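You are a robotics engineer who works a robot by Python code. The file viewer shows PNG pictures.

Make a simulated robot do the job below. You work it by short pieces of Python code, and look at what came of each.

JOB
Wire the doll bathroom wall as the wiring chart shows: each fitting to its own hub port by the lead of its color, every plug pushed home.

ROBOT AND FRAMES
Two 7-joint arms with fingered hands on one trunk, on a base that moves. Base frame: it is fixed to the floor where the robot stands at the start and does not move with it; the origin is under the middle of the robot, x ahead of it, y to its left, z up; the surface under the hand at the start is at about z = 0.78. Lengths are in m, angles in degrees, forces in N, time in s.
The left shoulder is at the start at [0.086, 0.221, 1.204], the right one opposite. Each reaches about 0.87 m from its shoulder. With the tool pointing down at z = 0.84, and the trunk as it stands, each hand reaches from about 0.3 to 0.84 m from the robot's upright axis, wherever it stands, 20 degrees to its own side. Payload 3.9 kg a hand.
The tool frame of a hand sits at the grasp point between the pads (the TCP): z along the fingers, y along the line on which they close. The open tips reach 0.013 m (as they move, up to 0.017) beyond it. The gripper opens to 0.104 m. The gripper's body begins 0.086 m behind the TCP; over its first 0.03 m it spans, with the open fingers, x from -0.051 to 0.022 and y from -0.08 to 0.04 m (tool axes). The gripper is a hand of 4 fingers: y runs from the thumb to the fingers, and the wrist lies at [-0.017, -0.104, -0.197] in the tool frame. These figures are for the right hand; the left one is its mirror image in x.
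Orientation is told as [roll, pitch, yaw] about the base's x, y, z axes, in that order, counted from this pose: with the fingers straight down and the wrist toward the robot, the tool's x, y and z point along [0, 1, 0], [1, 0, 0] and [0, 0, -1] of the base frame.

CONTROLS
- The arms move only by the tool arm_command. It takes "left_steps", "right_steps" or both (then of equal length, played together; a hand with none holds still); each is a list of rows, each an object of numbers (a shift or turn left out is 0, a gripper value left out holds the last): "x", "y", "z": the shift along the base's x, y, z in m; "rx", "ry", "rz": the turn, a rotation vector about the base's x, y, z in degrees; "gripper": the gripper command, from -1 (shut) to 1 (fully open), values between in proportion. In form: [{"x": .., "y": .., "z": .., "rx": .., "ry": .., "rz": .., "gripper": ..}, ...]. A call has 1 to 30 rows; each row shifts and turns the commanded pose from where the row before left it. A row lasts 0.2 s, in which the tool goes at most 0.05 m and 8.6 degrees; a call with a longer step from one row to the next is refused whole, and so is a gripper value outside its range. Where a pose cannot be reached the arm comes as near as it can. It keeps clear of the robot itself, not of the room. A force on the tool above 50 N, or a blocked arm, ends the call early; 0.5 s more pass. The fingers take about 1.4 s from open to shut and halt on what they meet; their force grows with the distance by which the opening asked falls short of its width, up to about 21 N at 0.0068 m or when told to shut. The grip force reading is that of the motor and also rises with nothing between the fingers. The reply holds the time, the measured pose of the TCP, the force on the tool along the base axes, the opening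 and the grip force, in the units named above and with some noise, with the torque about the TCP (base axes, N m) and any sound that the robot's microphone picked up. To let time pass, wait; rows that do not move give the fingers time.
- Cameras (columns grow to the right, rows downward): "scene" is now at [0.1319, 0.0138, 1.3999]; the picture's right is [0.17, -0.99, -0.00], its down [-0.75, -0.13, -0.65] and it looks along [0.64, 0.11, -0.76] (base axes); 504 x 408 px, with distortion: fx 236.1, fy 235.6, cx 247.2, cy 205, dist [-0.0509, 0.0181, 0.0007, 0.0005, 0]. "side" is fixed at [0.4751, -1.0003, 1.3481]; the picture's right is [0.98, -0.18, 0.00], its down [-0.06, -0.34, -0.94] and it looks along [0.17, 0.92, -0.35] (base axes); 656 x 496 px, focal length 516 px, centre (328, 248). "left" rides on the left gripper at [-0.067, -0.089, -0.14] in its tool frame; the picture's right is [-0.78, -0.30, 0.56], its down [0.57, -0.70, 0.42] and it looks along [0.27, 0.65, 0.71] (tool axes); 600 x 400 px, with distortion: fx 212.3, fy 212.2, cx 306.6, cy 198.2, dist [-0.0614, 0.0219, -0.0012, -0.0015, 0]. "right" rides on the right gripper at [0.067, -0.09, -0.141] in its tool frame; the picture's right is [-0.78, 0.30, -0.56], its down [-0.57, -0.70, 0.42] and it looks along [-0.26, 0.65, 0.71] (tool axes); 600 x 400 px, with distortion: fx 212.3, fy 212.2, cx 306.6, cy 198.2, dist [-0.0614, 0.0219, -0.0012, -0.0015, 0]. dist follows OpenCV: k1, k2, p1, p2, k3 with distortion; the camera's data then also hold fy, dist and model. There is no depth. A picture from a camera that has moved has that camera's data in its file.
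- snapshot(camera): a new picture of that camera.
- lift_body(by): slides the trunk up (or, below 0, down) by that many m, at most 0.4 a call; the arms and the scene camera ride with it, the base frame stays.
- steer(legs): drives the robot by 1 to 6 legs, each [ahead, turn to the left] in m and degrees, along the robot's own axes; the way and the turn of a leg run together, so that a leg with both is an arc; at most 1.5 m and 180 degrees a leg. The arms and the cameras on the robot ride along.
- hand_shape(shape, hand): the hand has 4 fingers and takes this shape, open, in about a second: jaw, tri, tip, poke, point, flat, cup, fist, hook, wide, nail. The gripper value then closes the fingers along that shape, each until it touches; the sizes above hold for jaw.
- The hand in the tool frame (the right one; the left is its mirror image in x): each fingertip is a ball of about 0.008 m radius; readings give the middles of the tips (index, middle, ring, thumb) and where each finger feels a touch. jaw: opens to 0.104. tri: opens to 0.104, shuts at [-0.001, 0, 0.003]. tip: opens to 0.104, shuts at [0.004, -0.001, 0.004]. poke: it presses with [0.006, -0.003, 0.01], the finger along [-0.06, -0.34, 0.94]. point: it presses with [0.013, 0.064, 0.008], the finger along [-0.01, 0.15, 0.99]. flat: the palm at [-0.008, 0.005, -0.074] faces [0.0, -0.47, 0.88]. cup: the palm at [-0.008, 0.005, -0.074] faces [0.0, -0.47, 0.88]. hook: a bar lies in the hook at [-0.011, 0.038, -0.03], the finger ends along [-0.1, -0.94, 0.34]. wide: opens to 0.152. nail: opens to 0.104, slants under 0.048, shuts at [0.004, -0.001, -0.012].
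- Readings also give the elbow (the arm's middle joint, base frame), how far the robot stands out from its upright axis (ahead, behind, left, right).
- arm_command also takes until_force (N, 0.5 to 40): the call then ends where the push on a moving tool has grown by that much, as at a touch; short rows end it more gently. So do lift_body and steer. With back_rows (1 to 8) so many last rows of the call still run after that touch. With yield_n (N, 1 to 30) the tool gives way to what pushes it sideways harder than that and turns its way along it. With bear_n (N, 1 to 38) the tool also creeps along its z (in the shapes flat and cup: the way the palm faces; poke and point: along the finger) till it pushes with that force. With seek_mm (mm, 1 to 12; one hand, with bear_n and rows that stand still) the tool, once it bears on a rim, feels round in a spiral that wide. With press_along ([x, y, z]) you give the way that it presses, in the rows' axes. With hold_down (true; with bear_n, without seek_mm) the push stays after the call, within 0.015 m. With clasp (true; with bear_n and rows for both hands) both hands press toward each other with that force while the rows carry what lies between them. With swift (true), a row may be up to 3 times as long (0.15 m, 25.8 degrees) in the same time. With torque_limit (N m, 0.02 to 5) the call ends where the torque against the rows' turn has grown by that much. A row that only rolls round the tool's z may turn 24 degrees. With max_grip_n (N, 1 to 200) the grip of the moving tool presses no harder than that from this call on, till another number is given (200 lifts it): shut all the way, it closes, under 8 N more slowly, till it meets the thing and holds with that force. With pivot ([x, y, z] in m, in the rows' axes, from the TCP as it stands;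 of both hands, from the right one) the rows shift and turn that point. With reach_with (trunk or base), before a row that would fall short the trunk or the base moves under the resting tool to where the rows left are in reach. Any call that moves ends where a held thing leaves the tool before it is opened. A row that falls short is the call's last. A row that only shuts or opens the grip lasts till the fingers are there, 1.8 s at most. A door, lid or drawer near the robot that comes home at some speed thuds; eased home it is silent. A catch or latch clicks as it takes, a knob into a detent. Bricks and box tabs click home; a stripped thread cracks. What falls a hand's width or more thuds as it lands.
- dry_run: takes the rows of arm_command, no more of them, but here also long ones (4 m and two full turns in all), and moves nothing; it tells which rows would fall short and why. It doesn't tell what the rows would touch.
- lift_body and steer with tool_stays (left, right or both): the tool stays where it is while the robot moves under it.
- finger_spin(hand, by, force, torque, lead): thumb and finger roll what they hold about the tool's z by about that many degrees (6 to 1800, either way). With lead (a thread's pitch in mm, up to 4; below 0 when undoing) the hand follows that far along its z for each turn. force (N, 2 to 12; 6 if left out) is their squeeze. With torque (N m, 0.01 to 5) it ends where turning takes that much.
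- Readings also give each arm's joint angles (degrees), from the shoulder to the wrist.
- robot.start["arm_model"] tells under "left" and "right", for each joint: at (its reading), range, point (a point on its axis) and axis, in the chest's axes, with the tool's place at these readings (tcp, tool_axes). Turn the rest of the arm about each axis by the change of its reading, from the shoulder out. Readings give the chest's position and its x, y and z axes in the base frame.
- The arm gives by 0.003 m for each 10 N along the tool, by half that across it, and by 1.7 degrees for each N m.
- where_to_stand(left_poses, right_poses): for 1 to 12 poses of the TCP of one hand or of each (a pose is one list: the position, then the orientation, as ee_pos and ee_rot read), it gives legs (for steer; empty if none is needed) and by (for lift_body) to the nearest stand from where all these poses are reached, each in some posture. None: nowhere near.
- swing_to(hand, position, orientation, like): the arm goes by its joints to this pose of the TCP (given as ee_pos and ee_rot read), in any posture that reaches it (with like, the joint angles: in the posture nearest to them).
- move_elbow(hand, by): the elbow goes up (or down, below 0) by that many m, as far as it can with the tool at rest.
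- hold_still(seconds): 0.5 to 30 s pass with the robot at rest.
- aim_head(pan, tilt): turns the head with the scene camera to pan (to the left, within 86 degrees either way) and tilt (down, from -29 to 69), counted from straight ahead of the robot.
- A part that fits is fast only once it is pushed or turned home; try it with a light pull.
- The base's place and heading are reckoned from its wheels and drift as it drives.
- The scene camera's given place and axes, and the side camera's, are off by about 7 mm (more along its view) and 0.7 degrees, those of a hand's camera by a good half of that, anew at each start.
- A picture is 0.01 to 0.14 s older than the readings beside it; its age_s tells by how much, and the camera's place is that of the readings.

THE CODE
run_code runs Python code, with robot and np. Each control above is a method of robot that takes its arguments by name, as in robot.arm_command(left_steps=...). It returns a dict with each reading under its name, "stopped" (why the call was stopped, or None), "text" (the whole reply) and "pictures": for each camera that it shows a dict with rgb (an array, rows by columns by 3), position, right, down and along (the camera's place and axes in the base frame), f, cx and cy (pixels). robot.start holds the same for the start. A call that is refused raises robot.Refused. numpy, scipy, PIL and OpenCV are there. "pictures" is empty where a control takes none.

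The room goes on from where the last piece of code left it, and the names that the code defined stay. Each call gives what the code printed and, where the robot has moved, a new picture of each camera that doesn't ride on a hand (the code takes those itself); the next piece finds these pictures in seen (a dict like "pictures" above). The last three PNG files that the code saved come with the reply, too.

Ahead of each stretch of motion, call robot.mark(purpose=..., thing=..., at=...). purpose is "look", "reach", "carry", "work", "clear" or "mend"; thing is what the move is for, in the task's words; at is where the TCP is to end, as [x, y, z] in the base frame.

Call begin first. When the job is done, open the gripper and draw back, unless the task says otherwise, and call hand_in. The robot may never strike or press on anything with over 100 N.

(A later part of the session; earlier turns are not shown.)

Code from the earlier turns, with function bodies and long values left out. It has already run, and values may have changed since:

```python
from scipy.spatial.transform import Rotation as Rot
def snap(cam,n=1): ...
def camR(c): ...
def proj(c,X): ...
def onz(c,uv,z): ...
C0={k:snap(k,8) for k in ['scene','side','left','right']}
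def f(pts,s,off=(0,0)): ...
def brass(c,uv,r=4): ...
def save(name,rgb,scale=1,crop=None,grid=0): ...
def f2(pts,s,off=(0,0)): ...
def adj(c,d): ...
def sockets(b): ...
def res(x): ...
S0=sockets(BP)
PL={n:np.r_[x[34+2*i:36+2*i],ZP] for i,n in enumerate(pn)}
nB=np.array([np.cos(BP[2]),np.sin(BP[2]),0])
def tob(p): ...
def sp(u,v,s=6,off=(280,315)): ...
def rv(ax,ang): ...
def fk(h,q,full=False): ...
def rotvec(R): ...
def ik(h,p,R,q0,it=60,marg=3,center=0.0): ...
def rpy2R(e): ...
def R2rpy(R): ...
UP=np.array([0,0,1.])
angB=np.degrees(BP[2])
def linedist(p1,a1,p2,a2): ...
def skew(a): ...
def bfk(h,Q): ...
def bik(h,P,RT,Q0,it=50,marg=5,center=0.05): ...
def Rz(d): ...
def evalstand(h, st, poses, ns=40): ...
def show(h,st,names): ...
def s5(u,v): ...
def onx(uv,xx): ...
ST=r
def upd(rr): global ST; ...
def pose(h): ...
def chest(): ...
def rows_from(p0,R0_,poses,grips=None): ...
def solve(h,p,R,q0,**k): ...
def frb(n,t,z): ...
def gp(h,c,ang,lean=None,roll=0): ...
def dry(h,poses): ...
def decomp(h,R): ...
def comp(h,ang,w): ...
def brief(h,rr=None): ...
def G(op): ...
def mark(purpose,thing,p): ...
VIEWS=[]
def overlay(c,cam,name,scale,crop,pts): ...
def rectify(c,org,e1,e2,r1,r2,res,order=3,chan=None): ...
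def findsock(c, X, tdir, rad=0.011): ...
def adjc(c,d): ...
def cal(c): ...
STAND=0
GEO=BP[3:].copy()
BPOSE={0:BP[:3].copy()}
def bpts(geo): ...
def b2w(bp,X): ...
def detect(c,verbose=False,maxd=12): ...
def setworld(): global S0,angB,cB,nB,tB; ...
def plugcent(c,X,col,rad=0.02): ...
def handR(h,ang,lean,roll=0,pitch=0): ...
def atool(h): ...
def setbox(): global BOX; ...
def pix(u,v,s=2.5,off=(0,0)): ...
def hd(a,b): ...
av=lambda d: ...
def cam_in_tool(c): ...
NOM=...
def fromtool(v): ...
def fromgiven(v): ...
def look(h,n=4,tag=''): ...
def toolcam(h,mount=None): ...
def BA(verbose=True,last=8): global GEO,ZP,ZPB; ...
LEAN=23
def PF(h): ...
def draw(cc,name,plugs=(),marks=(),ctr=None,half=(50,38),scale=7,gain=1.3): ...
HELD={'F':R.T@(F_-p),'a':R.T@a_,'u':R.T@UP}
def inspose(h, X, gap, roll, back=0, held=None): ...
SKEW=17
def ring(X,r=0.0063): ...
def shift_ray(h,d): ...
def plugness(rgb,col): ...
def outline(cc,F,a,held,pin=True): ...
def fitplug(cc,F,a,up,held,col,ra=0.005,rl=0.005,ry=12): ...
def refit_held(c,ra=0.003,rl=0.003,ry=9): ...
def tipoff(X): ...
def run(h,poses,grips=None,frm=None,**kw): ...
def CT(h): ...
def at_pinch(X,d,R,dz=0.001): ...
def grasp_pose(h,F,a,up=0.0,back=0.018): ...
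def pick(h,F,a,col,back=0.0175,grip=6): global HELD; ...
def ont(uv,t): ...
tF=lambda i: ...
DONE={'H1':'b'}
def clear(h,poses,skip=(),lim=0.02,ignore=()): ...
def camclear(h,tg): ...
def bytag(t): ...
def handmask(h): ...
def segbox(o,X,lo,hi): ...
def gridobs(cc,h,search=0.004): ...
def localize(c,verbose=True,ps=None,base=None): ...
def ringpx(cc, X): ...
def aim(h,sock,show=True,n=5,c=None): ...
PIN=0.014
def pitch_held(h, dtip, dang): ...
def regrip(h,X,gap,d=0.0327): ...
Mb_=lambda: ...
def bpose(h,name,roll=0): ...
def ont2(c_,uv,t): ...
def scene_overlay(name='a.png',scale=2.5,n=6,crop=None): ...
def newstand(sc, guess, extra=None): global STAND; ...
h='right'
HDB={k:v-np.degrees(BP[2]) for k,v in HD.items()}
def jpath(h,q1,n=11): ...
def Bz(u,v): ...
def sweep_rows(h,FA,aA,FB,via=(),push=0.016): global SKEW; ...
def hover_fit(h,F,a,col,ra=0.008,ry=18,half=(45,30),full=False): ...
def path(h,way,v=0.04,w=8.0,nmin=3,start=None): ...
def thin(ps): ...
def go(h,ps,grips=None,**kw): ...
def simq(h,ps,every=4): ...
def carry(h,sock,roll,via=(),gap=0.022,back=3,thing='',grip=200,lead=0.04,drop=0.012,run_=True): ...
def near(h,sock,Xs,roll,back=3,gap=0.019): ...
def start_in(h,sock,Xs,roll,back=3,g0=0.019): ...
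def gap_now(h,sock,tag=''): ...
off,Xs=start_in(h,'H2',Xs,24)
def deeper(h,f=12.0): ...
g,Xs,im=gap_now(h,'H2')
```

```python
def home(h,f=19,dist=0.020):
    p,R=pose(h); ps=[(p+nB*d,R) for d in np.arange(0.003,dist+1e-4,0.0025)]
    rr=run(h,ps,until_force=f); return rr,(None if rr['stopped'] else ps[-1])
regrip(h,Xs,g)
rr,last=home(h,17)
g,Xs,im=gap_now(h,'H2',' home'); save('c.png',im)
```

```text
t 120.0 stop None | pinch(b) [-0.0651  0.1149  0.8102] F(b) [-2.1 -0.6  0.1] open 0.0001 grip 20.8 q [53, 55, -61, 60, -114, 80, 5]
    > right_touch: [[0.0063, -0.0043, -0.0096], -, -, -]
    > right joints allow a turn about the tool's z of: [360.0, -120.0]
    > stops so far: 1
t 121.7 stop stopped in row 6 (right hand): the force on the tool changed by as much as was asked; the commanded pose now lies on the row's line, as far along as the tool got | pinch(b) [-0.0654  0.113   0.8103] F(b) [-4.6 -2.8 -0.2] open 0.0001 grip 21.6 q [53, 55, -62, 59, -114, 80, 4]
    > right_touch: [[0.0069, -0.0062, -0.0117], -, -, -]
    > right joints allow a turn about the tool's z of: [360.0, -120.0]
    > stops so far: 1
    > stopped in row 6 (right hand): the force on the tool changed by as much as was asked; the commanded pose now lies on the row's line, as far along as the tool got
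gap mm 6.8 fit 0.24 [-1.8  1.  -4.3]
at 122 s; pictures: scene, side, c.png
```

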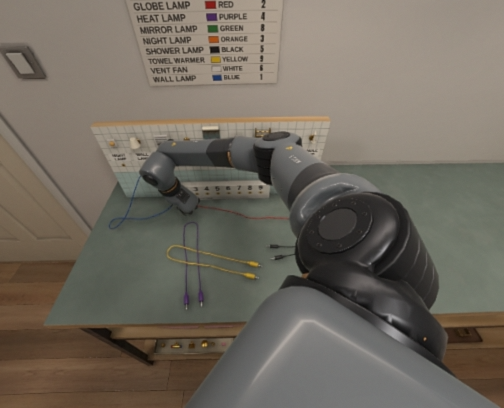

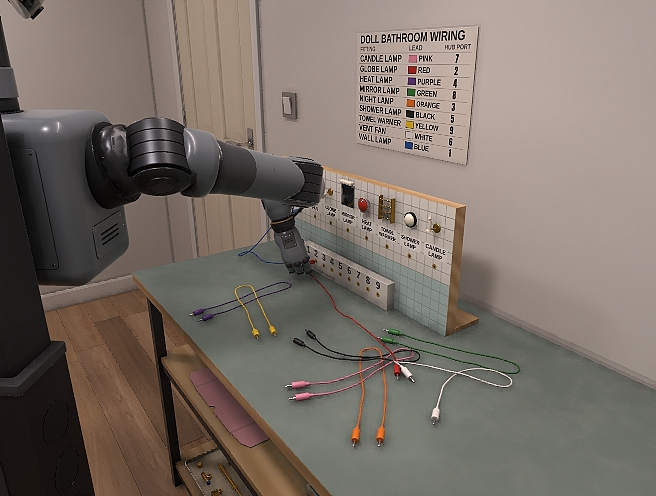

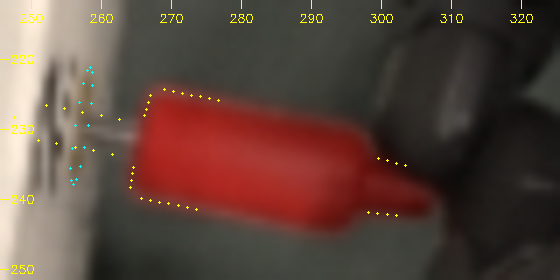

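```python
def rel(v,sock,pts,gap):
    m_,c2=localize(v,False); Xs_=m_(b2w(BPOSE[STAND],bpts(GEO)[sock])); p,R=v['tool']
    return [(((p+R@np.array(q))-Xs_)@Mb_().T*1e3+[gap,0,0]).round(1).tolist() for q in pts]
v=VIEWS[-1]; print('now',rel(v,'H2',[[0.0069,-0.0062,-0.0117],[0.0063,-0.0043,-0.0096]]+[ST['right_fingertips'][0],ST['right_fingertips'][3]],6.8),ST['right_fingertips'],ST['right_wrist_torque'])
sv=STAND; STAND=0; setworld()
v=bytag('H1 behind'); print('H1 behind',rel(v,'H1',[[-0.0115,-0.0009,-0.0046],[-0.0037,-0.0056,-0.0103],v['tips'][0],v['tips'][3]],5))
v=bytag('H1 push2'); print('H1 home',rel(v,'H1',[[-0.0092,-0.0019,-0.0079],[-0.0049,-0.0061,-0.0108],v['tips'][0],v['tips'][3]],0))
v=bytag('F1 behind'); print('F1 behind',rel(v,'F1',[[-0.0088,-0.0005,-0.0087],[-0.0043,-0.0051,-0.0127],v['tips'][0],v['tips'][3]],6.5))
v=bytag('F1 home'); print('F1 home',rel(v,'F1',[[-0.0083,-0.0039,-0.0087],v['tips'][0],v['tips'][3]],0))
STAND=sv; setworld()
save('a.png',VIEWS[-1]['rgb']*2.0,7,(245,195,345,275),10)
```

```text
now [[-29.0, 0.4, 0.4], [-29.1, -0.1, -2.4], [-31.3, -5.3, 0.1], [-41.2, -0.2, -0.3]] [[0.0073, -0.0007, -0.0145], [-0.0112, -0.0022, -0.0572], [-0.0294, -0.004, -0.0646], [-0.0036, -0.0021, -0.0165]] [0.03, 0.01, -0.06]
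H1 behind [[-24.3, 4.9, 0.3], [-32.9, -1.3, 1.6], [-30.3, 9.6, 4.4], [-38.0, -5.0, 2.9]]
H1 home [[-27.1, 3.3, 1.6], [-31.4, -1.8, 2.0], [-31.6, 7.0, 3.6], [-38.0, -3.1, 3.0]]
F1 behind [[-28.2, 3.2, -1.7], [-32.7, -2.0, 1.4], [-30.3, 7.5, 0.3], [-36.8, -7.1, 1.9]]
F1 home [[-28.2, 1.4, -0.8], [-32.3, 6.0, 1.3], [-40.9, -1.0, 0.7]]
at 122 s; pictures: a.png
```

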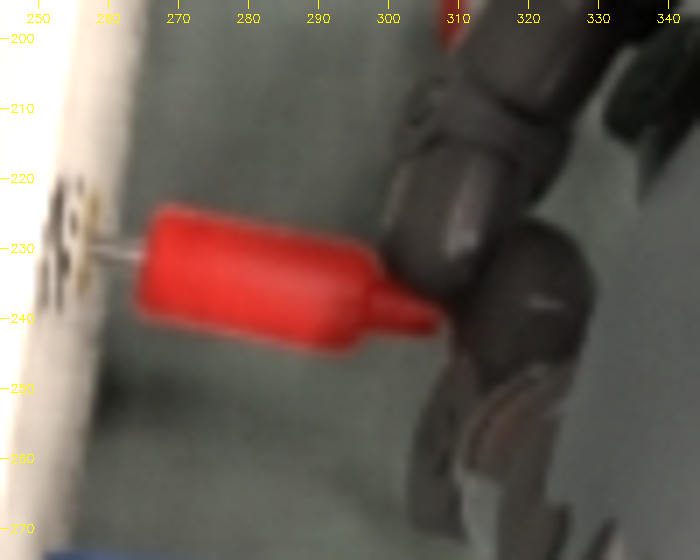

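```python
def tilt_back(h,R,deg):
    cv_=R@(NOM[h][0]-CT(h)); ax=np.cross(nB,cv_); ax/=np.linalg.norm(ax); return rv(ax,np.radians(deg))@R
def regrip(h,X,gap,d=0.020,extra=5):
    p,R=pose(h); R2=tilt_back(h,R,extra); t1=at_pinch(X,gap+d,R2,0.0015); p1=p-nB*0.0015; Rm=tilt_back(h,R,extra/2)
    print(clear(h,[(t1[0]+nB*(gap+0.004),R2)]))
    run(h,[(p1,R),(p1,R),((p1+t1[0])/2,Rm),t1,t1],[None,G(0.018),None,None,-1],max_grip_n=200)
mark('mend','red plug into hub port 2',inspose(h,Xs,0,24,3)[0])
regrip(h,Xs,g); print(ST['right_fingertips'])
g,Xs,im=gap_now(h,'H2',' regrip'); save('c.png',im)
```

```text
{'table': (8, 'rPIP'), 'hub': (7, 'tIP'), 'vent': (20, 'cam2'), 'globe': (16, 'cam2'), 'plugH1': (11, 'tIP')}
t 125.3 stop None | pinch(b) [-0.0501  0.1163  0.8142] F(b) [ 1.7 -2.1 -0.6] open 0.0072 grip 21.4 q [54, 55, -63, 59, -118, 79, 7]
    > right_touch: [[0.0068, 0.004, -0.0119], -, -, [0.0017, -0.0056, -0.0128]]
    > right joints allow a turn about the tool's z of: [360.0, -120.0]
    > stops so far: 1
[[0.0087, 0.0086, -0.0129], [-0.01, -0.0032, -0.0521], [-0.0301, -0.0068, -0.0597], [-0.0005, -0.0124, -0.0143]]
gap mm 7.0 fit 0.24 [-2.  -0.1 -0.6]
at 125 s; pictures: scene, side, c.png
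```

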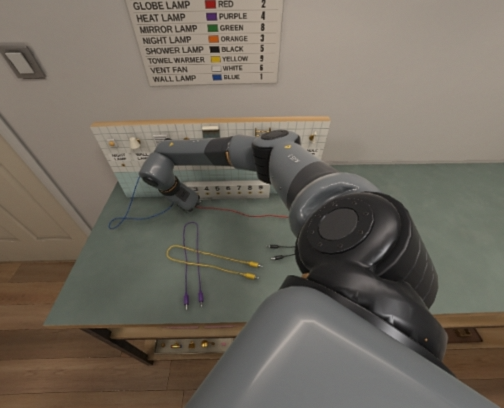

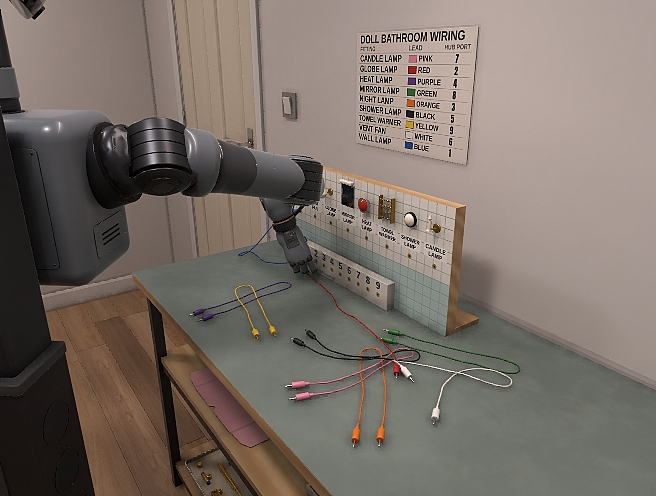

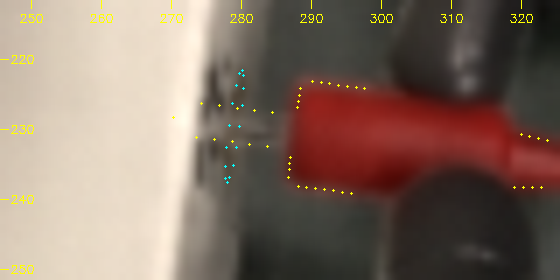

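```python
def home(h,f=22,dist=0.021):
    p,R=pose(h); F=np.array(ST[h+'_ft_force']); lat=(F-nB*(F@nB))*0.0004 
    if np.linalg.norm(F-nB*(F@nB))<1.3: lat*=0
    ps=[(p+lat+nB*d,R) for d in np.arange(0.003,dist+1e-4,0.003)]
    rr=run(h,ps,until_force=f); return rr,(None if rr['stopped'] else ps[-1])
mark('work','red plug into hub port 2',inspose(h,Xs,0,24,3)[0])
rr,last=home(h)
g,Xs,im=gap_now(h,'H2',' home'); save('c.png',im)
```

```text
t 127.0 stop None | pinch(b) [-0.0379  0.1162  0.8131] F(b) [-16.4  -3.8  -0.9] open 0.0069 grip 21.3 q [54, 53, -63, 55, -118, 78, 4]
    > right_touch: [[0.0066, 0.0037, -0.0098], -, -, [-0.0007, -0.0063, -0.0147]]
    > right joints allow a turn about the tool's z of: [360.0, -120.0]
    > heard: snap
    > stops so far: 1
gap mm 0.5 fit 0.23 [ 4.5 -0.1  0.1]
at 127 s; pictures: scene, side, c.png
```

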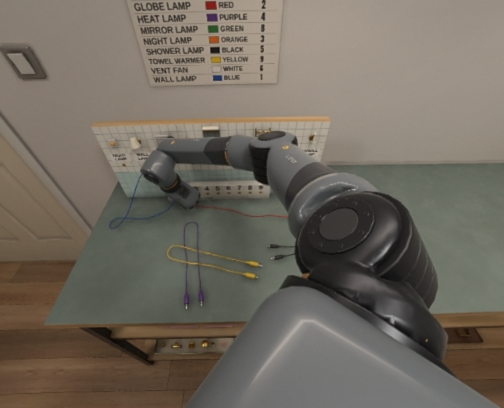

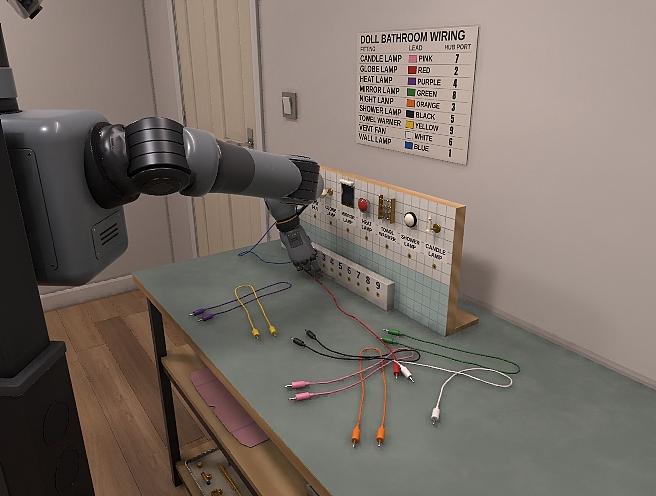

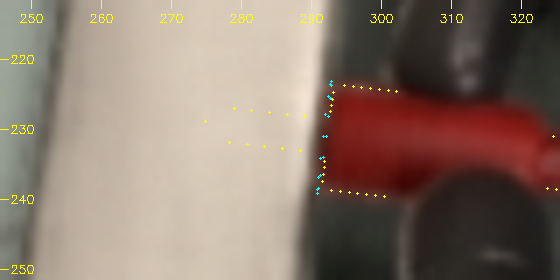

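```python
DONE['H2']='r'
def release(h,last):
    p,R=pose(h); F=np.array(ST[h+'_ft_force']); frm=last or (p,R)
    t1=(p-nB*0.0005,R)
    run(h,[((frm[0]+t1[0])/2,R),t1,t1],[None,None,G(0.021)],frm=frm)
mark('clear','red plug in hub port 2',pose(h)[0]-nB*0.04+UP*0.03)
release(h,last)
sd1=snap('side',8); save('a.png',sd1['rgb']*1.15,6,(280,315,530,460),20)
```

```text
t 128.8 stop None | pinch(b) [-0.0382  0.1167  0.8136] F(b) [-0.8  0.2  0.9] open 0.0217 grip 0.1 q [54, 54, -63, 56, -118, 78, 5]
    > right_touch: [-, [-0.0102, 0.0036, -0.0218], -, -]
    > right joints allow a turn about the tool's z of: [360.0, -120.0]
    > stops so far: 1
at 129 s; pictures: scene, side, a.png
```

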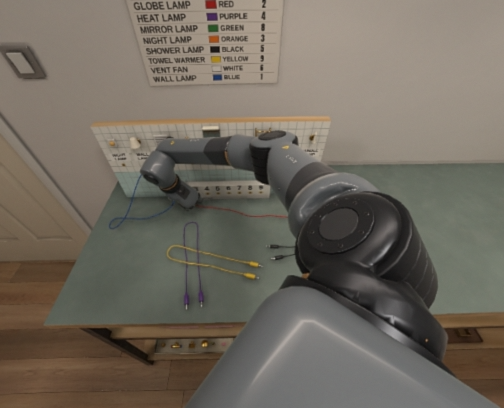

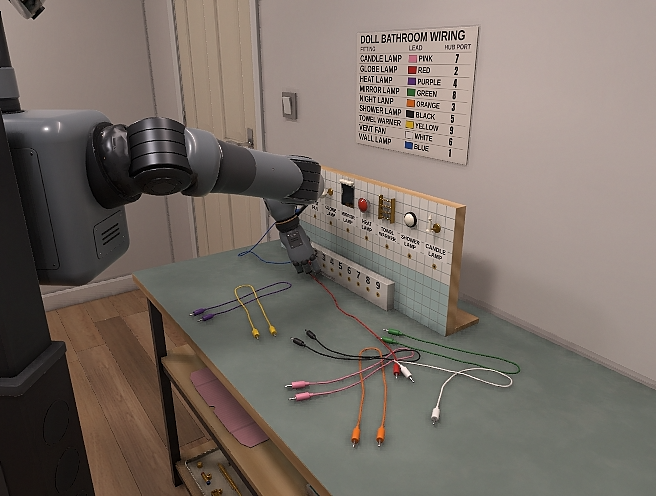

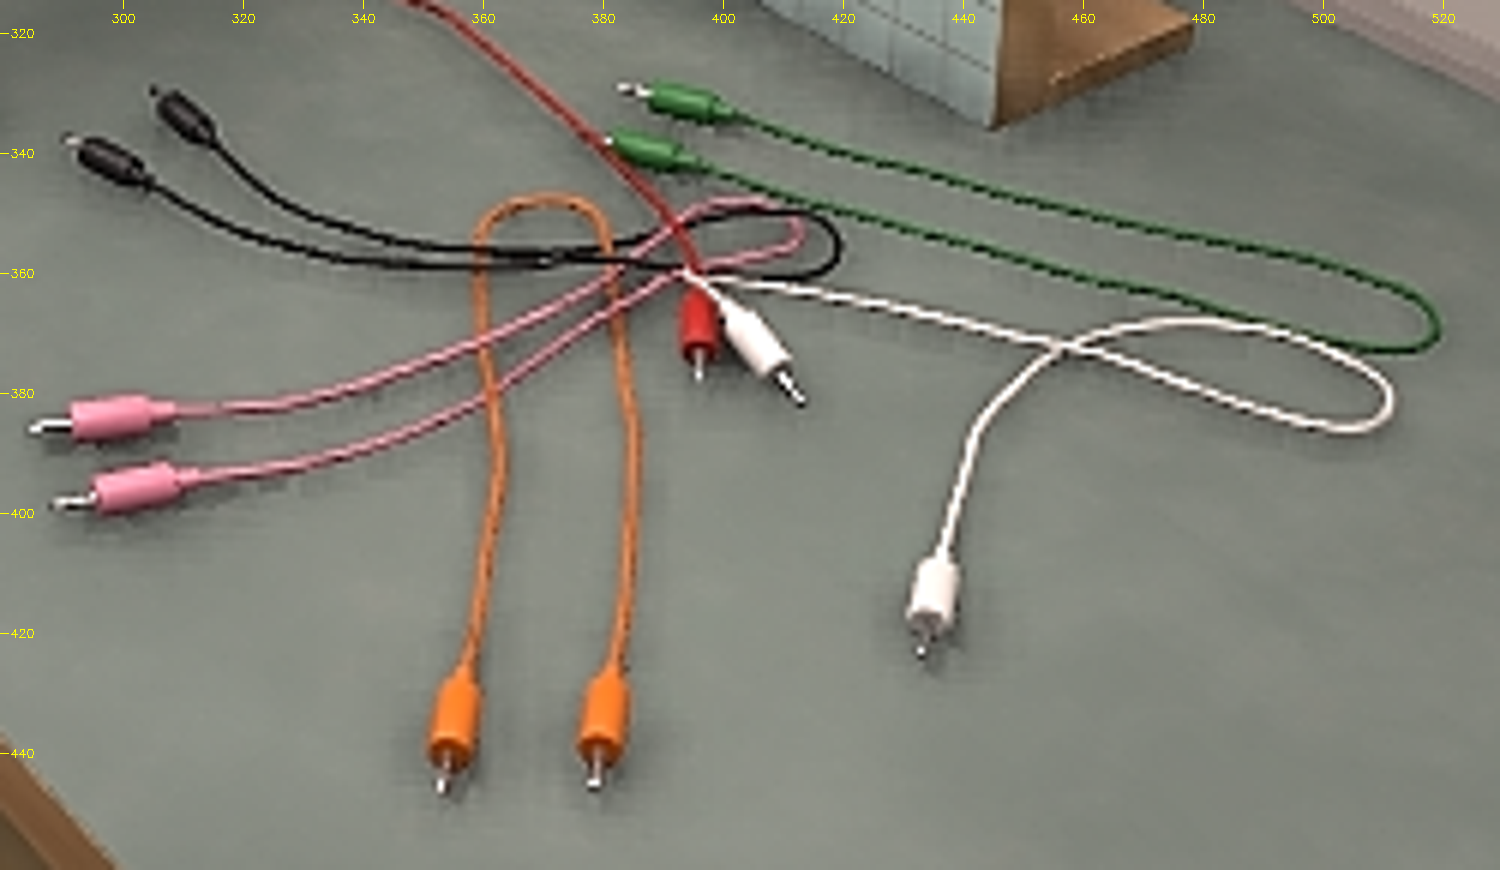

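```python
def sidecam(n=8):
    s=snap('side',n); c_=cal(C0['side']); c_=dict(c_); c_['rgb']=s['rgb']
    b0,b1=BPOSE[0],BPOSE[STAND]; Rr=Rz(np.degrees(b1[2]-b0[2])); R_=Rr@camR(c_)
    c_['position']=Rr@(c_['position']-[b0[0],b0[1],0])+[b1[0],b1[1],0]; c_['right'],c_['down'],c_['along']=R_[:,0],R_[:,1],R_[:,2]; return c_
LOOSE={}
def setloose(name,F,a): LOOSE[name]=(tob(F)[:2],hd(0*a,a)-angB)
def loose(name):
    f_,an=LOOSE[name]; return frb(f_[0],f_[1],0.786),av(an+angB)
def measure(cc,d,fit=True):
    # d: name -> (pixel of the body's rear, pixel of the pin's tip)
    out=[]
    for name,(ub,ut) in d.items():
        B=onz(cc,ub,0.786); T=onz(cc,ut,0.786); a=av(hd(B,T)); F=(B+T)/2+a*0.005; s_=0; x_=np.zeros(3)
        if fit: F,a,s_,x_=fitplug(cc,F,a,UP,False,name[0],0.004,0.003,9)
        setloose(name,F,a); out.append((F,a,False)); print(name,LOOSE[name][0].round(3),round((LOOSE[name][1]+180)%360-180),round(s_,2),x_.round(1))
    return out
def P6(u,v): return pix(u,v,6,(280,315))
sdc=sidecam()
o=measure(sdc,dict(oA=(P6(457,688),P6(442,792)),oB=(P6(612,686),P6(595,786)),rB=(P6(698,303),P6(699,380)),wA=(P6(732,315),P6(803,405)),wB=(P6(937,568),P6(921,656)),
  pA=(P6(148,413),P6(30,429)),pB=(P6(170,482),P6(52,504)),kA=(P6(205,130),P6(151,90)),kB=(P6(135,173),P6(66,137)),gA=(P6(712,107),P6(618,88)),gB=(P6(672,156),P6(582,135))))
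draw(sdc,'a.png',o,ctr=(365,388),half=(90,68),scale=5);
for n_ in ('uA','uB','yA','yB'): setloose(n_,PL[n_]+av(HDB[n_[0]]+angB)*0.012,av(HDB[n_[0]]+angB))
```

```text
oA [-0.363 -0.496] -135 0.28 [ 0.3  0.8 -1.4]
oB [-0.33  -0.517] -137 0.29 [ 0.6 -0.3 -0.1]
rB [-0.184 -0.397] -130 0.28 [-1.5  0.7  1.6]
wA [-0.172 -0.414] -109 0.79 [-4.7  0.2 -1.4]
wB [-0.221 -0.531] -144 0.48 [-2.4  0.2 -1.3]
pA [-0.368 -0.316] 155 0.33 [ 0.6  1.2 -1.8]
pB [-0.381 -0.35 ] 162 0.31 [0.2 0.9 0.2]
kA [-0.237 -0.172] 87 0.68 [-2.9  0.7 -3.2]
kB [-0.277 -0.18 ] 100 0.76 [-0.6  0.6 -1. ]
gA [-0.089 -0.268] 116 0.32 [-1.3  0.4 -5.5]
gB [-0.12  -0.284] 104 0.31 [ -1.2  -2.9 -14.3]
at 129 s; pictures: a.png
```

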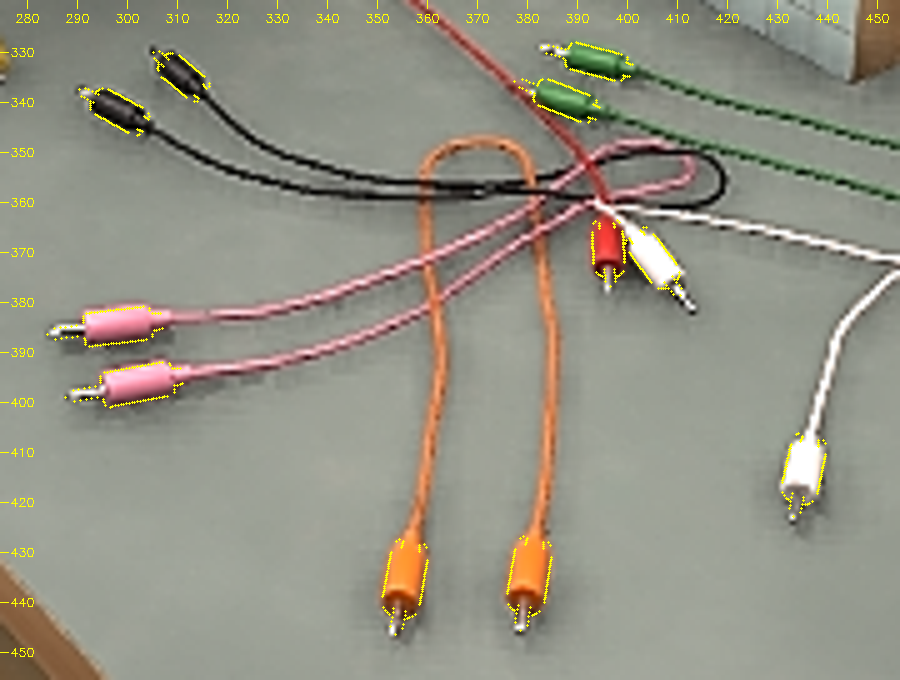

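```python
sc_=sidecam(); save('a.png',sc_['rgb'],1.8,None,50)
```

```text
at 129 s; pictures: a.png
```

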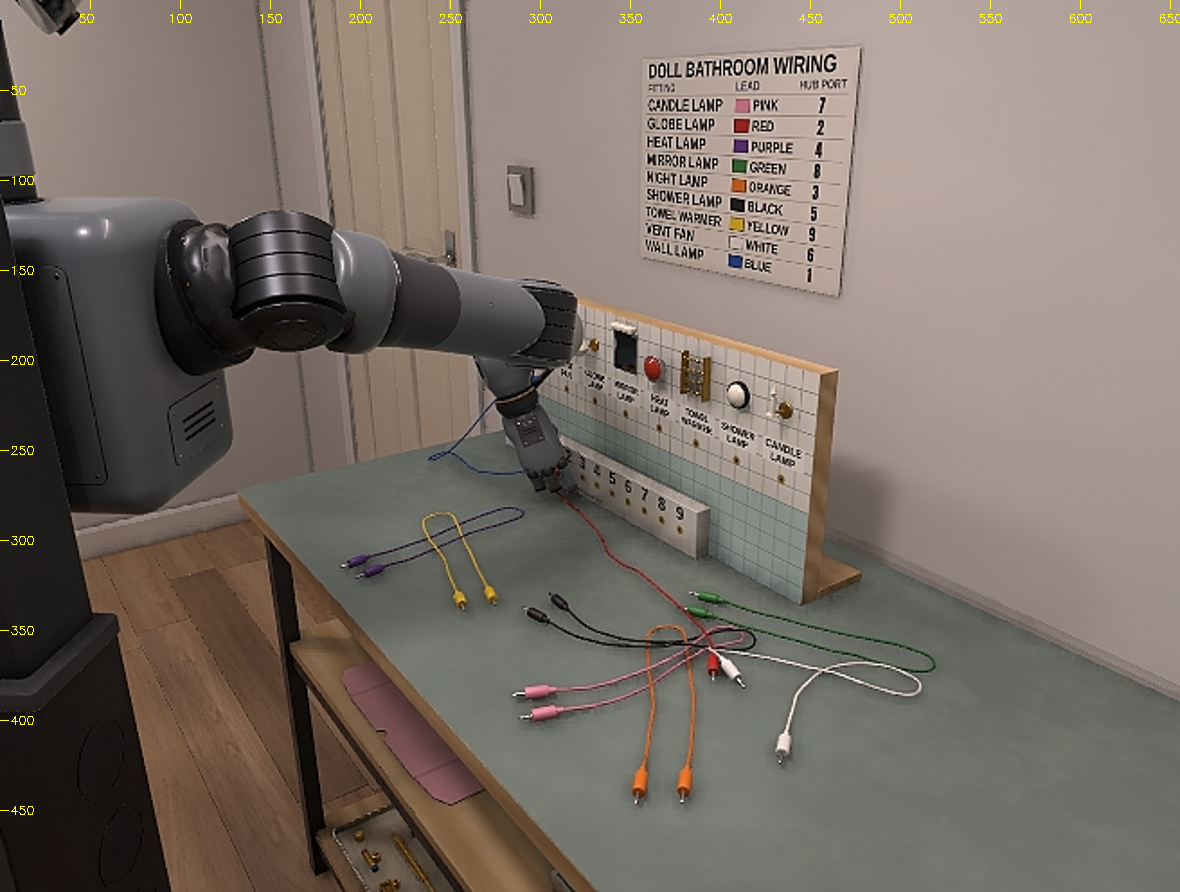

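```python
h='right'
sc_=sidecam()
k=1.8
o_=measure(sc_,{'oA':(pix(640,768,k),pix(638,804,k)),'oB':(pix(686,768,k),pix(683,803,k))})
draw(sc_,'a.png',o_,half=(40,30),scale=8)
FA,aA=loose('oA'); FB,aB=loose('oB')
p,R=pose(h)
def out_rows(h,up=0.012,bk=0.004):
    p,R=pose(h); return [(p+UP*up*0.45-nB*bk*0.45,R),(p+UP*up-nB*bk,R),(p+UP*(up+0.016)-nB*(bk+0.014),R)]
def sweep_rows(h,FA,aA,FB,via=(),push=0.016,pre=()):
    global SKEW
    hb=hd(0*aA,aA); side=av(hb+(90 if h=='right' else -90)); assert (FB-FA)@side>0.02
    SKEW=7; Rs=handR(h,hb,LEAN); SKEW=17
    gap=(FA+FB)/2-aA*0.012; gap[2]=0.7946; B=gap-Rs@np.array([0,-0.0425,-0.001])
    pre=list(pre)
    ps=pre+path(h,list(via)+[(B+UP*0.028,Rs),(B,Rs)],start=pre[-1] if pre else None); gr=[None]*len(ps); gr[len(pre)+3 if pre else 0]=G(0.066)
    ps+=[(B+side*push*s,Rs) for s in (0.4,0.8,1)]; gr+=[G(0.076),G(0.086),G(0.09)]
    hov=grasp_pose(h,FA,aA,0.019); e=ps[-1]; w=rotvec(hov[1]@Rs.T)
    for s,sr in ((0.1,0),(0.4,0.2),(0.7,0.55),(0.9,0.85),(1,1)): ps.append((e[0]+(hov[0]-e[0])*s+UP*0.003*np.sin(np.pi*s),Rot.from_rotvec(w*sr).as_matrix()@Rs)); gr.append(G(0.021))
    return ps,gr
def V(n,t,z,hdg,roll=0,hh=None): return gp(hh or h,frb(n,t,z),hdg+angB,roll=roll)
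pre=out_rows(h)
ps,gr=sweep_rows(h,FA,aA,FB,via=[V(-0.12,0.04,0.875,-18,10),V(-0.24,-0.26,0.88,-80)],pre=pre)
print(len(ps),clear(h,ps[:8]),dry(h,thin(ps))[:300]); simq(h,ps)
```

```text
oA [-0.363 -0.496] -135 0.28 [ 4.4  0.5 -4.9]
oB [-0.33  -0.517] -137 0.29 [ 3.7  0.  -3.4]
31 {'table': (14, 'rPIP'), 'board': (18, 'cam'), 'hub': (5, 'tIP'), 'vent': (16, 'cam2'), 'globe': (15, 'cam2'), 'plugH1': (12, 'thb'), 'plugH2': (0, 'idx')} every row is in reach
right fingertips at the last pose, as now bent (base frame): [[0.619, -0.35, 0.807], [0.653, -0.336, 0.835], [0.668, -0.322, 0.834], [0.654, -0.365, 0.81]]
3 [62, 60, -75, 65, -107, 82, 12] 0.0 el [-0.24 -0.16  1.16] wr [-0.15  0.14  1.04]
7 [66, 73, -87, 80, -88, 95, 35] 0.0 el [-0.23 -0.21  1.21] wr [-0.16  0.09  1.06]
11 [57, 95, -90, 96, -73, 88, 51] 0.0 el [-0.26 -0.32  1.24] wr [-0.15 -0.05  1.06]
15 [38, 118, -92, 104, -55, 74, 50] 0.0 el [-0.33 -0.39  1.31] wr [-0.16 -0.23  1.05]
19 [17, 126, -106, 104, -24, 60, 28] 0.0 el [-0.35 -0.39  1.34] wr [-0.21 -0.43  1.03]
23 [-1, 114, -101, 96, -6, 56, 17] 0.0 el [-0.32 -0.39  1.29] wr [-0.23 -0.49  0.97]
27 [-10, 115, -94, 95, -2, 57, 16] 0.0 el [-0.32 -0.39  1.29] wr [-0.22 -0.5   0.98]
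30 [-14, 115, -92, 96, 5, 55, 16] 0.0 el [-0.32 -0.39  1.3 ] wr [-0.23 -0.51  0.98]
at 129 s; pictures: scene, side, a.png
```

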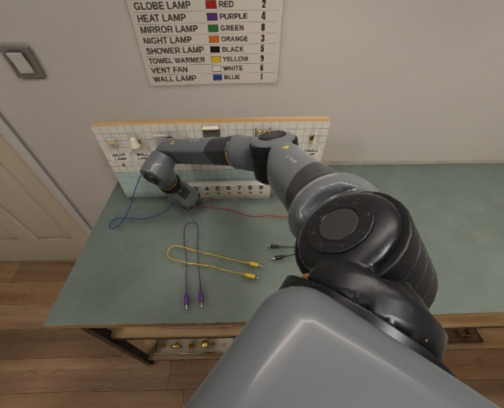

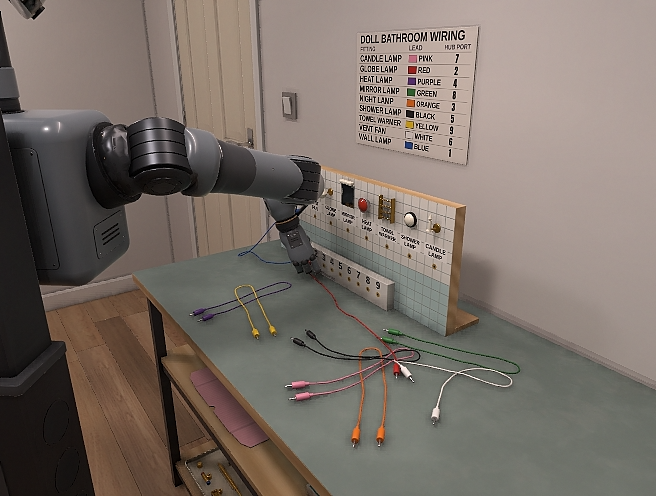

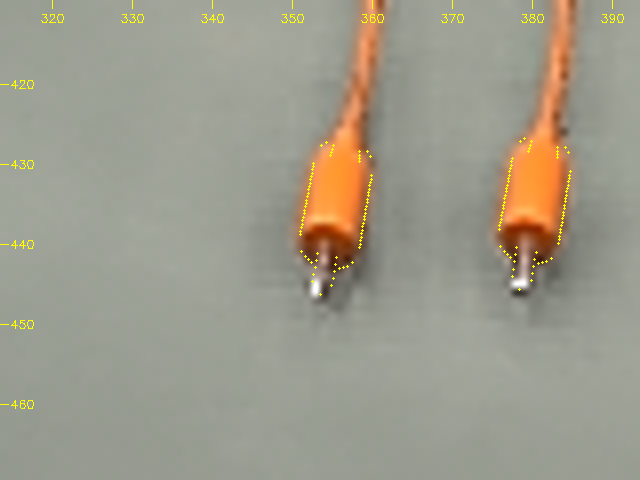

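```python
def sweep_pose(h,FA,aA,FB):
    global SKEW
    hb=hd(0*aA,aA); side=av(hb+(90 if h=='right' else -90)); assert (FB-FA)@side>0.02
    SKEW=7; Rs=handR(h,hb,LEAN); SKEW=17
    gap=(FA+FB)/2-aA*0.012; gap[2]=0.7946; return gap-Rs@np.array([0,-0.0425,-0.001]),Rs,side
def leave_to(h,way,grip=None,at=3,**kw):
    pre=out_rows(h); ps=pre+path(h,way,start=pre[-1]); gr=[None]*len(ps)
    if grip is not None: gr[min(len(ps)-1,len(pre)+at)]=grip
    return ps,gr
B,Rs,side=sweep_pose(h,FA,aA,FB)
ps,gr=leave_to(h,[V(-0.12,0.04,0.875,-18,10),V(-0.24,-0.26,0.88,-80),(B+UP*0.028,Rs)],G(0.066))
mark('clear','red lead, hub port 2',ps[2][0]); 
print(dry(h,thin(ps))[:30])
mark('reach','orange lead',grasp_pose(h,FA,aA)[0])
run(h,ps,gr)
c=look(h,tag='over orange'); cc=cal(c)
o_=[]
for nm in ('oA','oB'):
    F,a=loose(nm); F_,a_,s_,x_=fitplug(cc,F,a,UP,False,'o',0.008,0.008,12); print(nm,round(s_,2),x_.round(1)); o_.append((F_,a_,False))
draw(cc,'b.png',o_,ctr=proj(cc,(FA+FB)/2)[0],half=(70,45),scale=5)
save('a.png',c['rgb'],1.5,grid=50)
```

```text
every row is in reach
right fi
t 133.6 stop None | pinch(b) [-0.3628 -0.4663  0.8332] F(b) [ 0.5 -0.4  0.1] open 0.0657 grip 0.1 q [-1, 120, -101, 101, -6, 57, 16]
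    > right joints allow a turn about the tool's z of: [80.0, -200.0]
    > stops so far: 1
oA 0.15 [-1.9  0.3 -1.1]
oB 0.23 [-1.9  0.5  0.1]
at 134 s; pictures: scene, side, b.png, a.png
```

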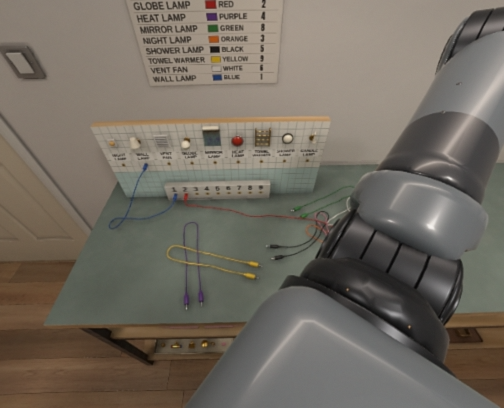

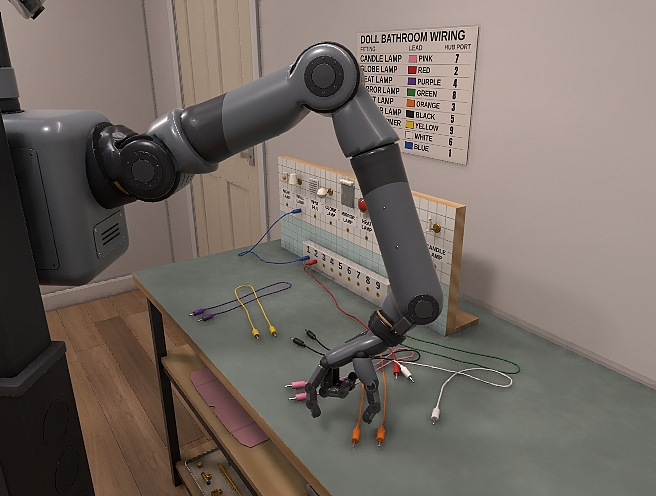

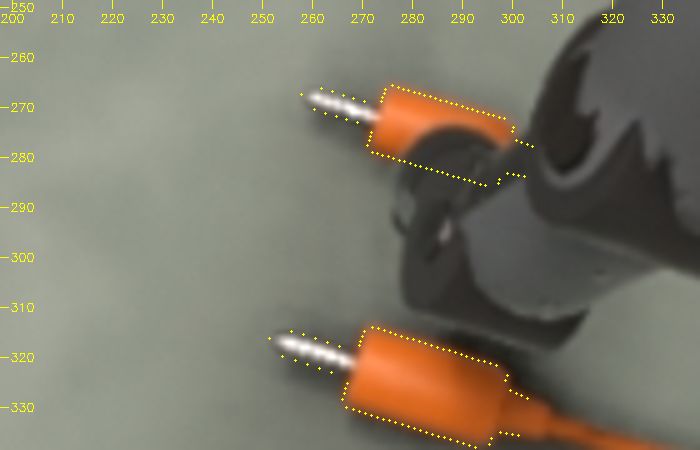

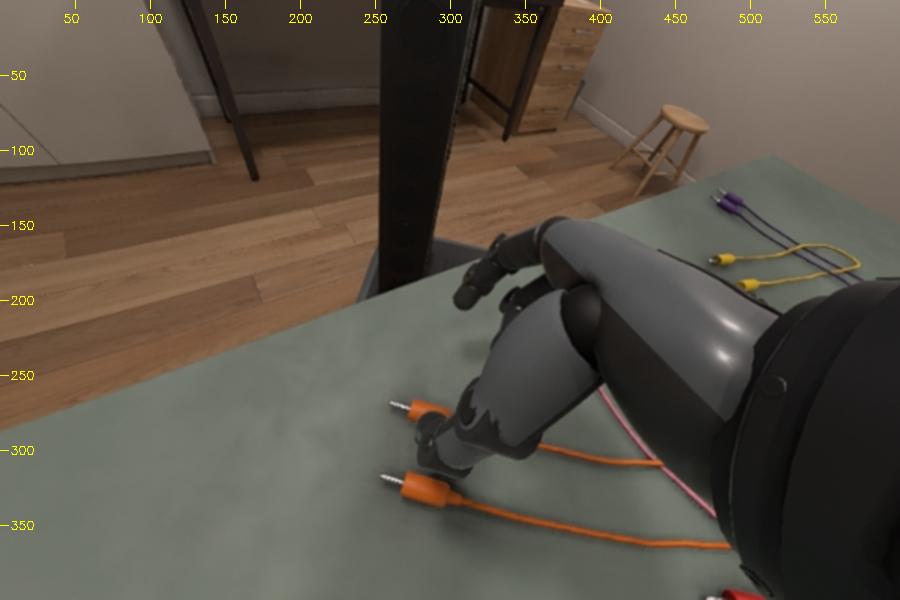

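```python
setloose('oA',*o_[0][:2]); setloose('oB',*o_[1][:2])
def sweep_now(h,FA,aA,FB,push=0.016):
    B,Rs,side=sweep_pose(h,FA,aA,FB)
    ps=[(B+UP*0.016,Rs),(B+UP*0.005,Rs),(B,Rs)]; gr=[None]*3
    ps+=[(B+side*push*s,Rs) for s in (0.4,0.8,1)]; gr+=[G(0.076),G(0.086),G(0.09)]
    hov=grasp_pose(h,FA,aA,0.019); e=ps[-1]; w=rotvec(hov[1]@Rs.T)
    for s,sr in ((0.1,0),(0.4,0.2),(0.7,0.55),(0.9,0.85),(1,1)): ps.append((e[0]+(hov[0]-e[0])*s+UP*0.003*np.sin(np.pi*s),Rot.from_rotvec(w*sr).as_matrix()@Rs)); gr.append(G(0.021))
    return go(h,ps,gr)
FA,aA=loose('oA'); FB,aB=loose('oB')
sweep_now(h,FA,aA,FB)
c,F_,a_=hover_fit(h,FA,aA,'o',full=True)
```

```text
t 136.3 stop None | pinch(b) [-0.3487 -0.4819  0.808 ] F(b) [-0.5 -0.6  0. ] open 0.0236 grip 7.5 q [-2, 115, -103, 96, 4, 56, 17]
    > right joints allow a turn about the tool's z of: [80.0, -220.0]
    > stops so far: 1
plug fit 0.2 [0.8 0.2 2.1] face(b) [-0.3615 -0.4954  0.786 ] heading(b) -134.1
at 136 s; pictures: scene, side, b.png, a.png
```

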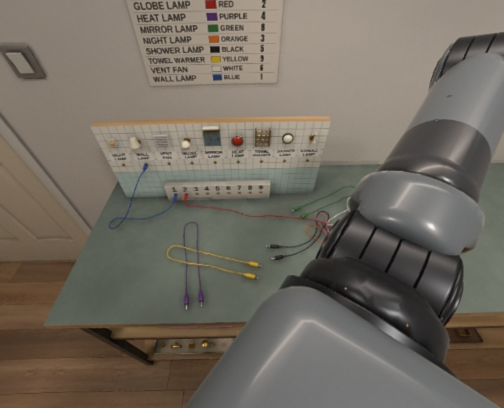

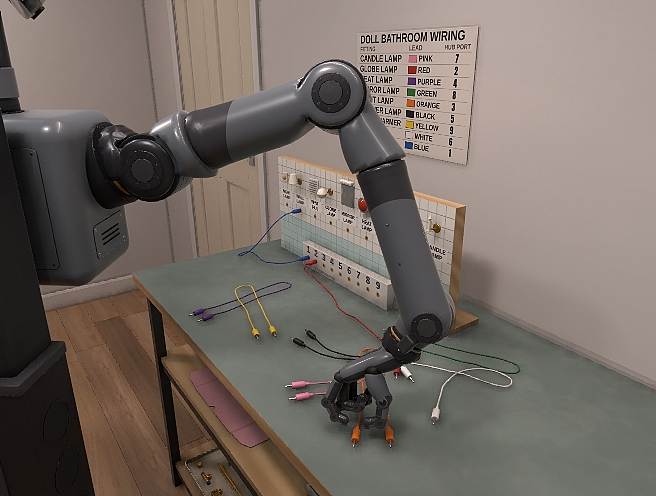

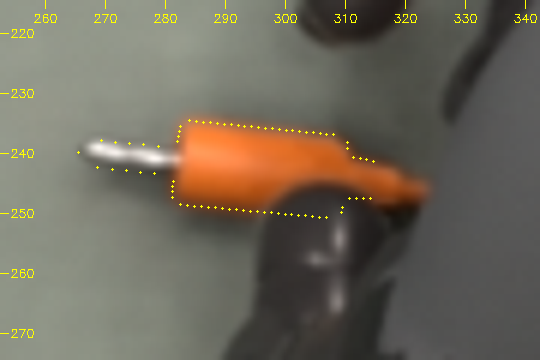

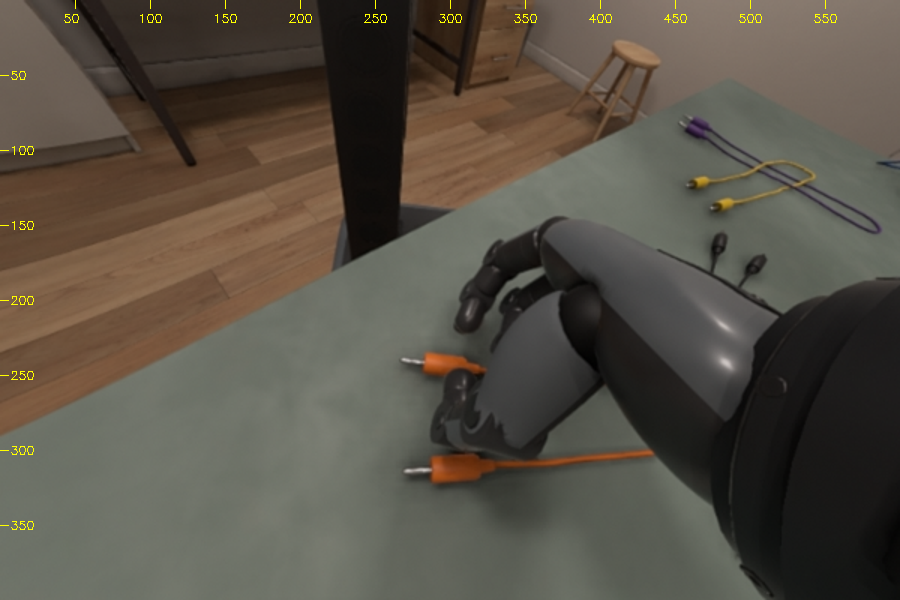

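```python
c,F_,a_=pick(h,F_,a_,'o'); draw(cal(c),'b.png',[(F_,a_,True)],ctr=(298,238),half=(45,25),scale=7)
pitch_held(h,-0.0024,0)
for roll in (18,24,30,36):
    for back in (3,6,9):
        print(roll,back,clear(h,[inspose(h,S0['H3'],-0.004,roll,back)],lim=0.012))
```

```text
t 137.5 stop None | pinch(b) [-0.3489 -0.4822  0.7917] F(b) [-0.3  0.3 -0.3] open 0.0216 grip 0.0 q [-2, 112, -102, 94, 3, 54, 17]
    > right joints allow a turn about the tool's z of: [110.0, -210.0]
    > stops so far: 1
t 138.5 stop None | pinch(b) [-0.3488 -0.4829  0.7898] F(b) [0.  0.  2.4] open 0.0217 grip 0.1 q [-2, 112, -102, 94, 3, 54, 17]
    > left_mean force: [-0.12, 0.33, -0.25]
    > right_mean force: [0.02, 0.04, 0.62]
    > right_touch: [[0.0036, 0.0208, -0.0052], -, -, -]
    > right joints allow a turn about the tool's z of: [110.0, -210.0]
    > stops so far: 1
t 140.0 stop None | pinch(b) [-0.3486 -0.4829  0.7893] F(b) [ 0.  -0.2  3.7] open 0.0083 grip 3.9 q [-2, 112, -102, 94, 3, 54, 17]
    > right_touch: [[0.0051, 0.0045, -0.0111], -, -, [0.0001, -0.0074, -0.0102]]
    > right joints allow a turn about the tool's z of: [110.0, -210.0]
    > stops so far: 1
held fit 0.23 [-0.78 -0.01  4.59] F [ 0.0174 -0.0068 -0.0022] a [ 0.856 -0.344  0.386] tip px [268.7 231.4]
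18 3 {'board': (-5, 'cam2'), 'hub': (-3, 'tIP'), 'globe': (1, 'cam2'), 'plugH2': (6, 'tIP')}
18 6 {'table': (11, 'rPIP'), 'board': (5, 'cam2'), 'hub': (-2, 'tIP'), 'globe': (1, 'cam2'), 'plugH2': (6, 'tIP')}
18 9 {'table': (8, 'rPIP'), 'hub': (0, 'tIP'), 'globe': (1, 'cam2'), 'plugH2': (6, 'tIP')}
24 3 {'table': (10, 'iDIP'), 'board': (-5, 'cam2'), 'hub': (-3, 'tIP'), 'globe': (-6, 'cam2'), 'plugH2': (10, 'tIP')}
24 6 {'table': (9, 'iDIP'), 'board': (5, 'cam2'), 'hub': (-2, 'tIP'), 'globe': (-6, 'cam2'), 'plugH2': (10, 'tIP')}
24 9 {'table': (6, 'rPIP'), 'hub': (0, 'tIP'), 'globe': (-6, 'cam2'), 'plugH2': (9, 'tIP')}
30 3 {'table': (6, 'iDIP'), 'board': (-5, 'cam2'), 'hub': (-3, 'tIP'), 'globe': (4, 'cam2')}
30 6 {'table': (5, 'iDIP'), 'board': (5, 'cam2'), 'hub': (-2, 'tIP'), 'globe': (4, 'cam2')}
30 9 {'table': (4, 'iDIP'), 'hub': (0, 'tIP'), 'globe': (4, 'cam2')}
36 3 {'table': (3, 'iDIP'), 'board': (-5, 'cam2'), 'hub': (-3, 'tIP'), 'mirror': (3, 'cam2')}
36 6 {'table': (2, 'iDIP'), 'board': (5, 'cam2'), 'hub': (-2, 'tIP'), 'mirror': (8, 'cam2')}
36 9 {'table': (1, 'iDIP'), 'hub': (0, 'tIP')}
at 140 s; pictures: scene, side, b.png
```

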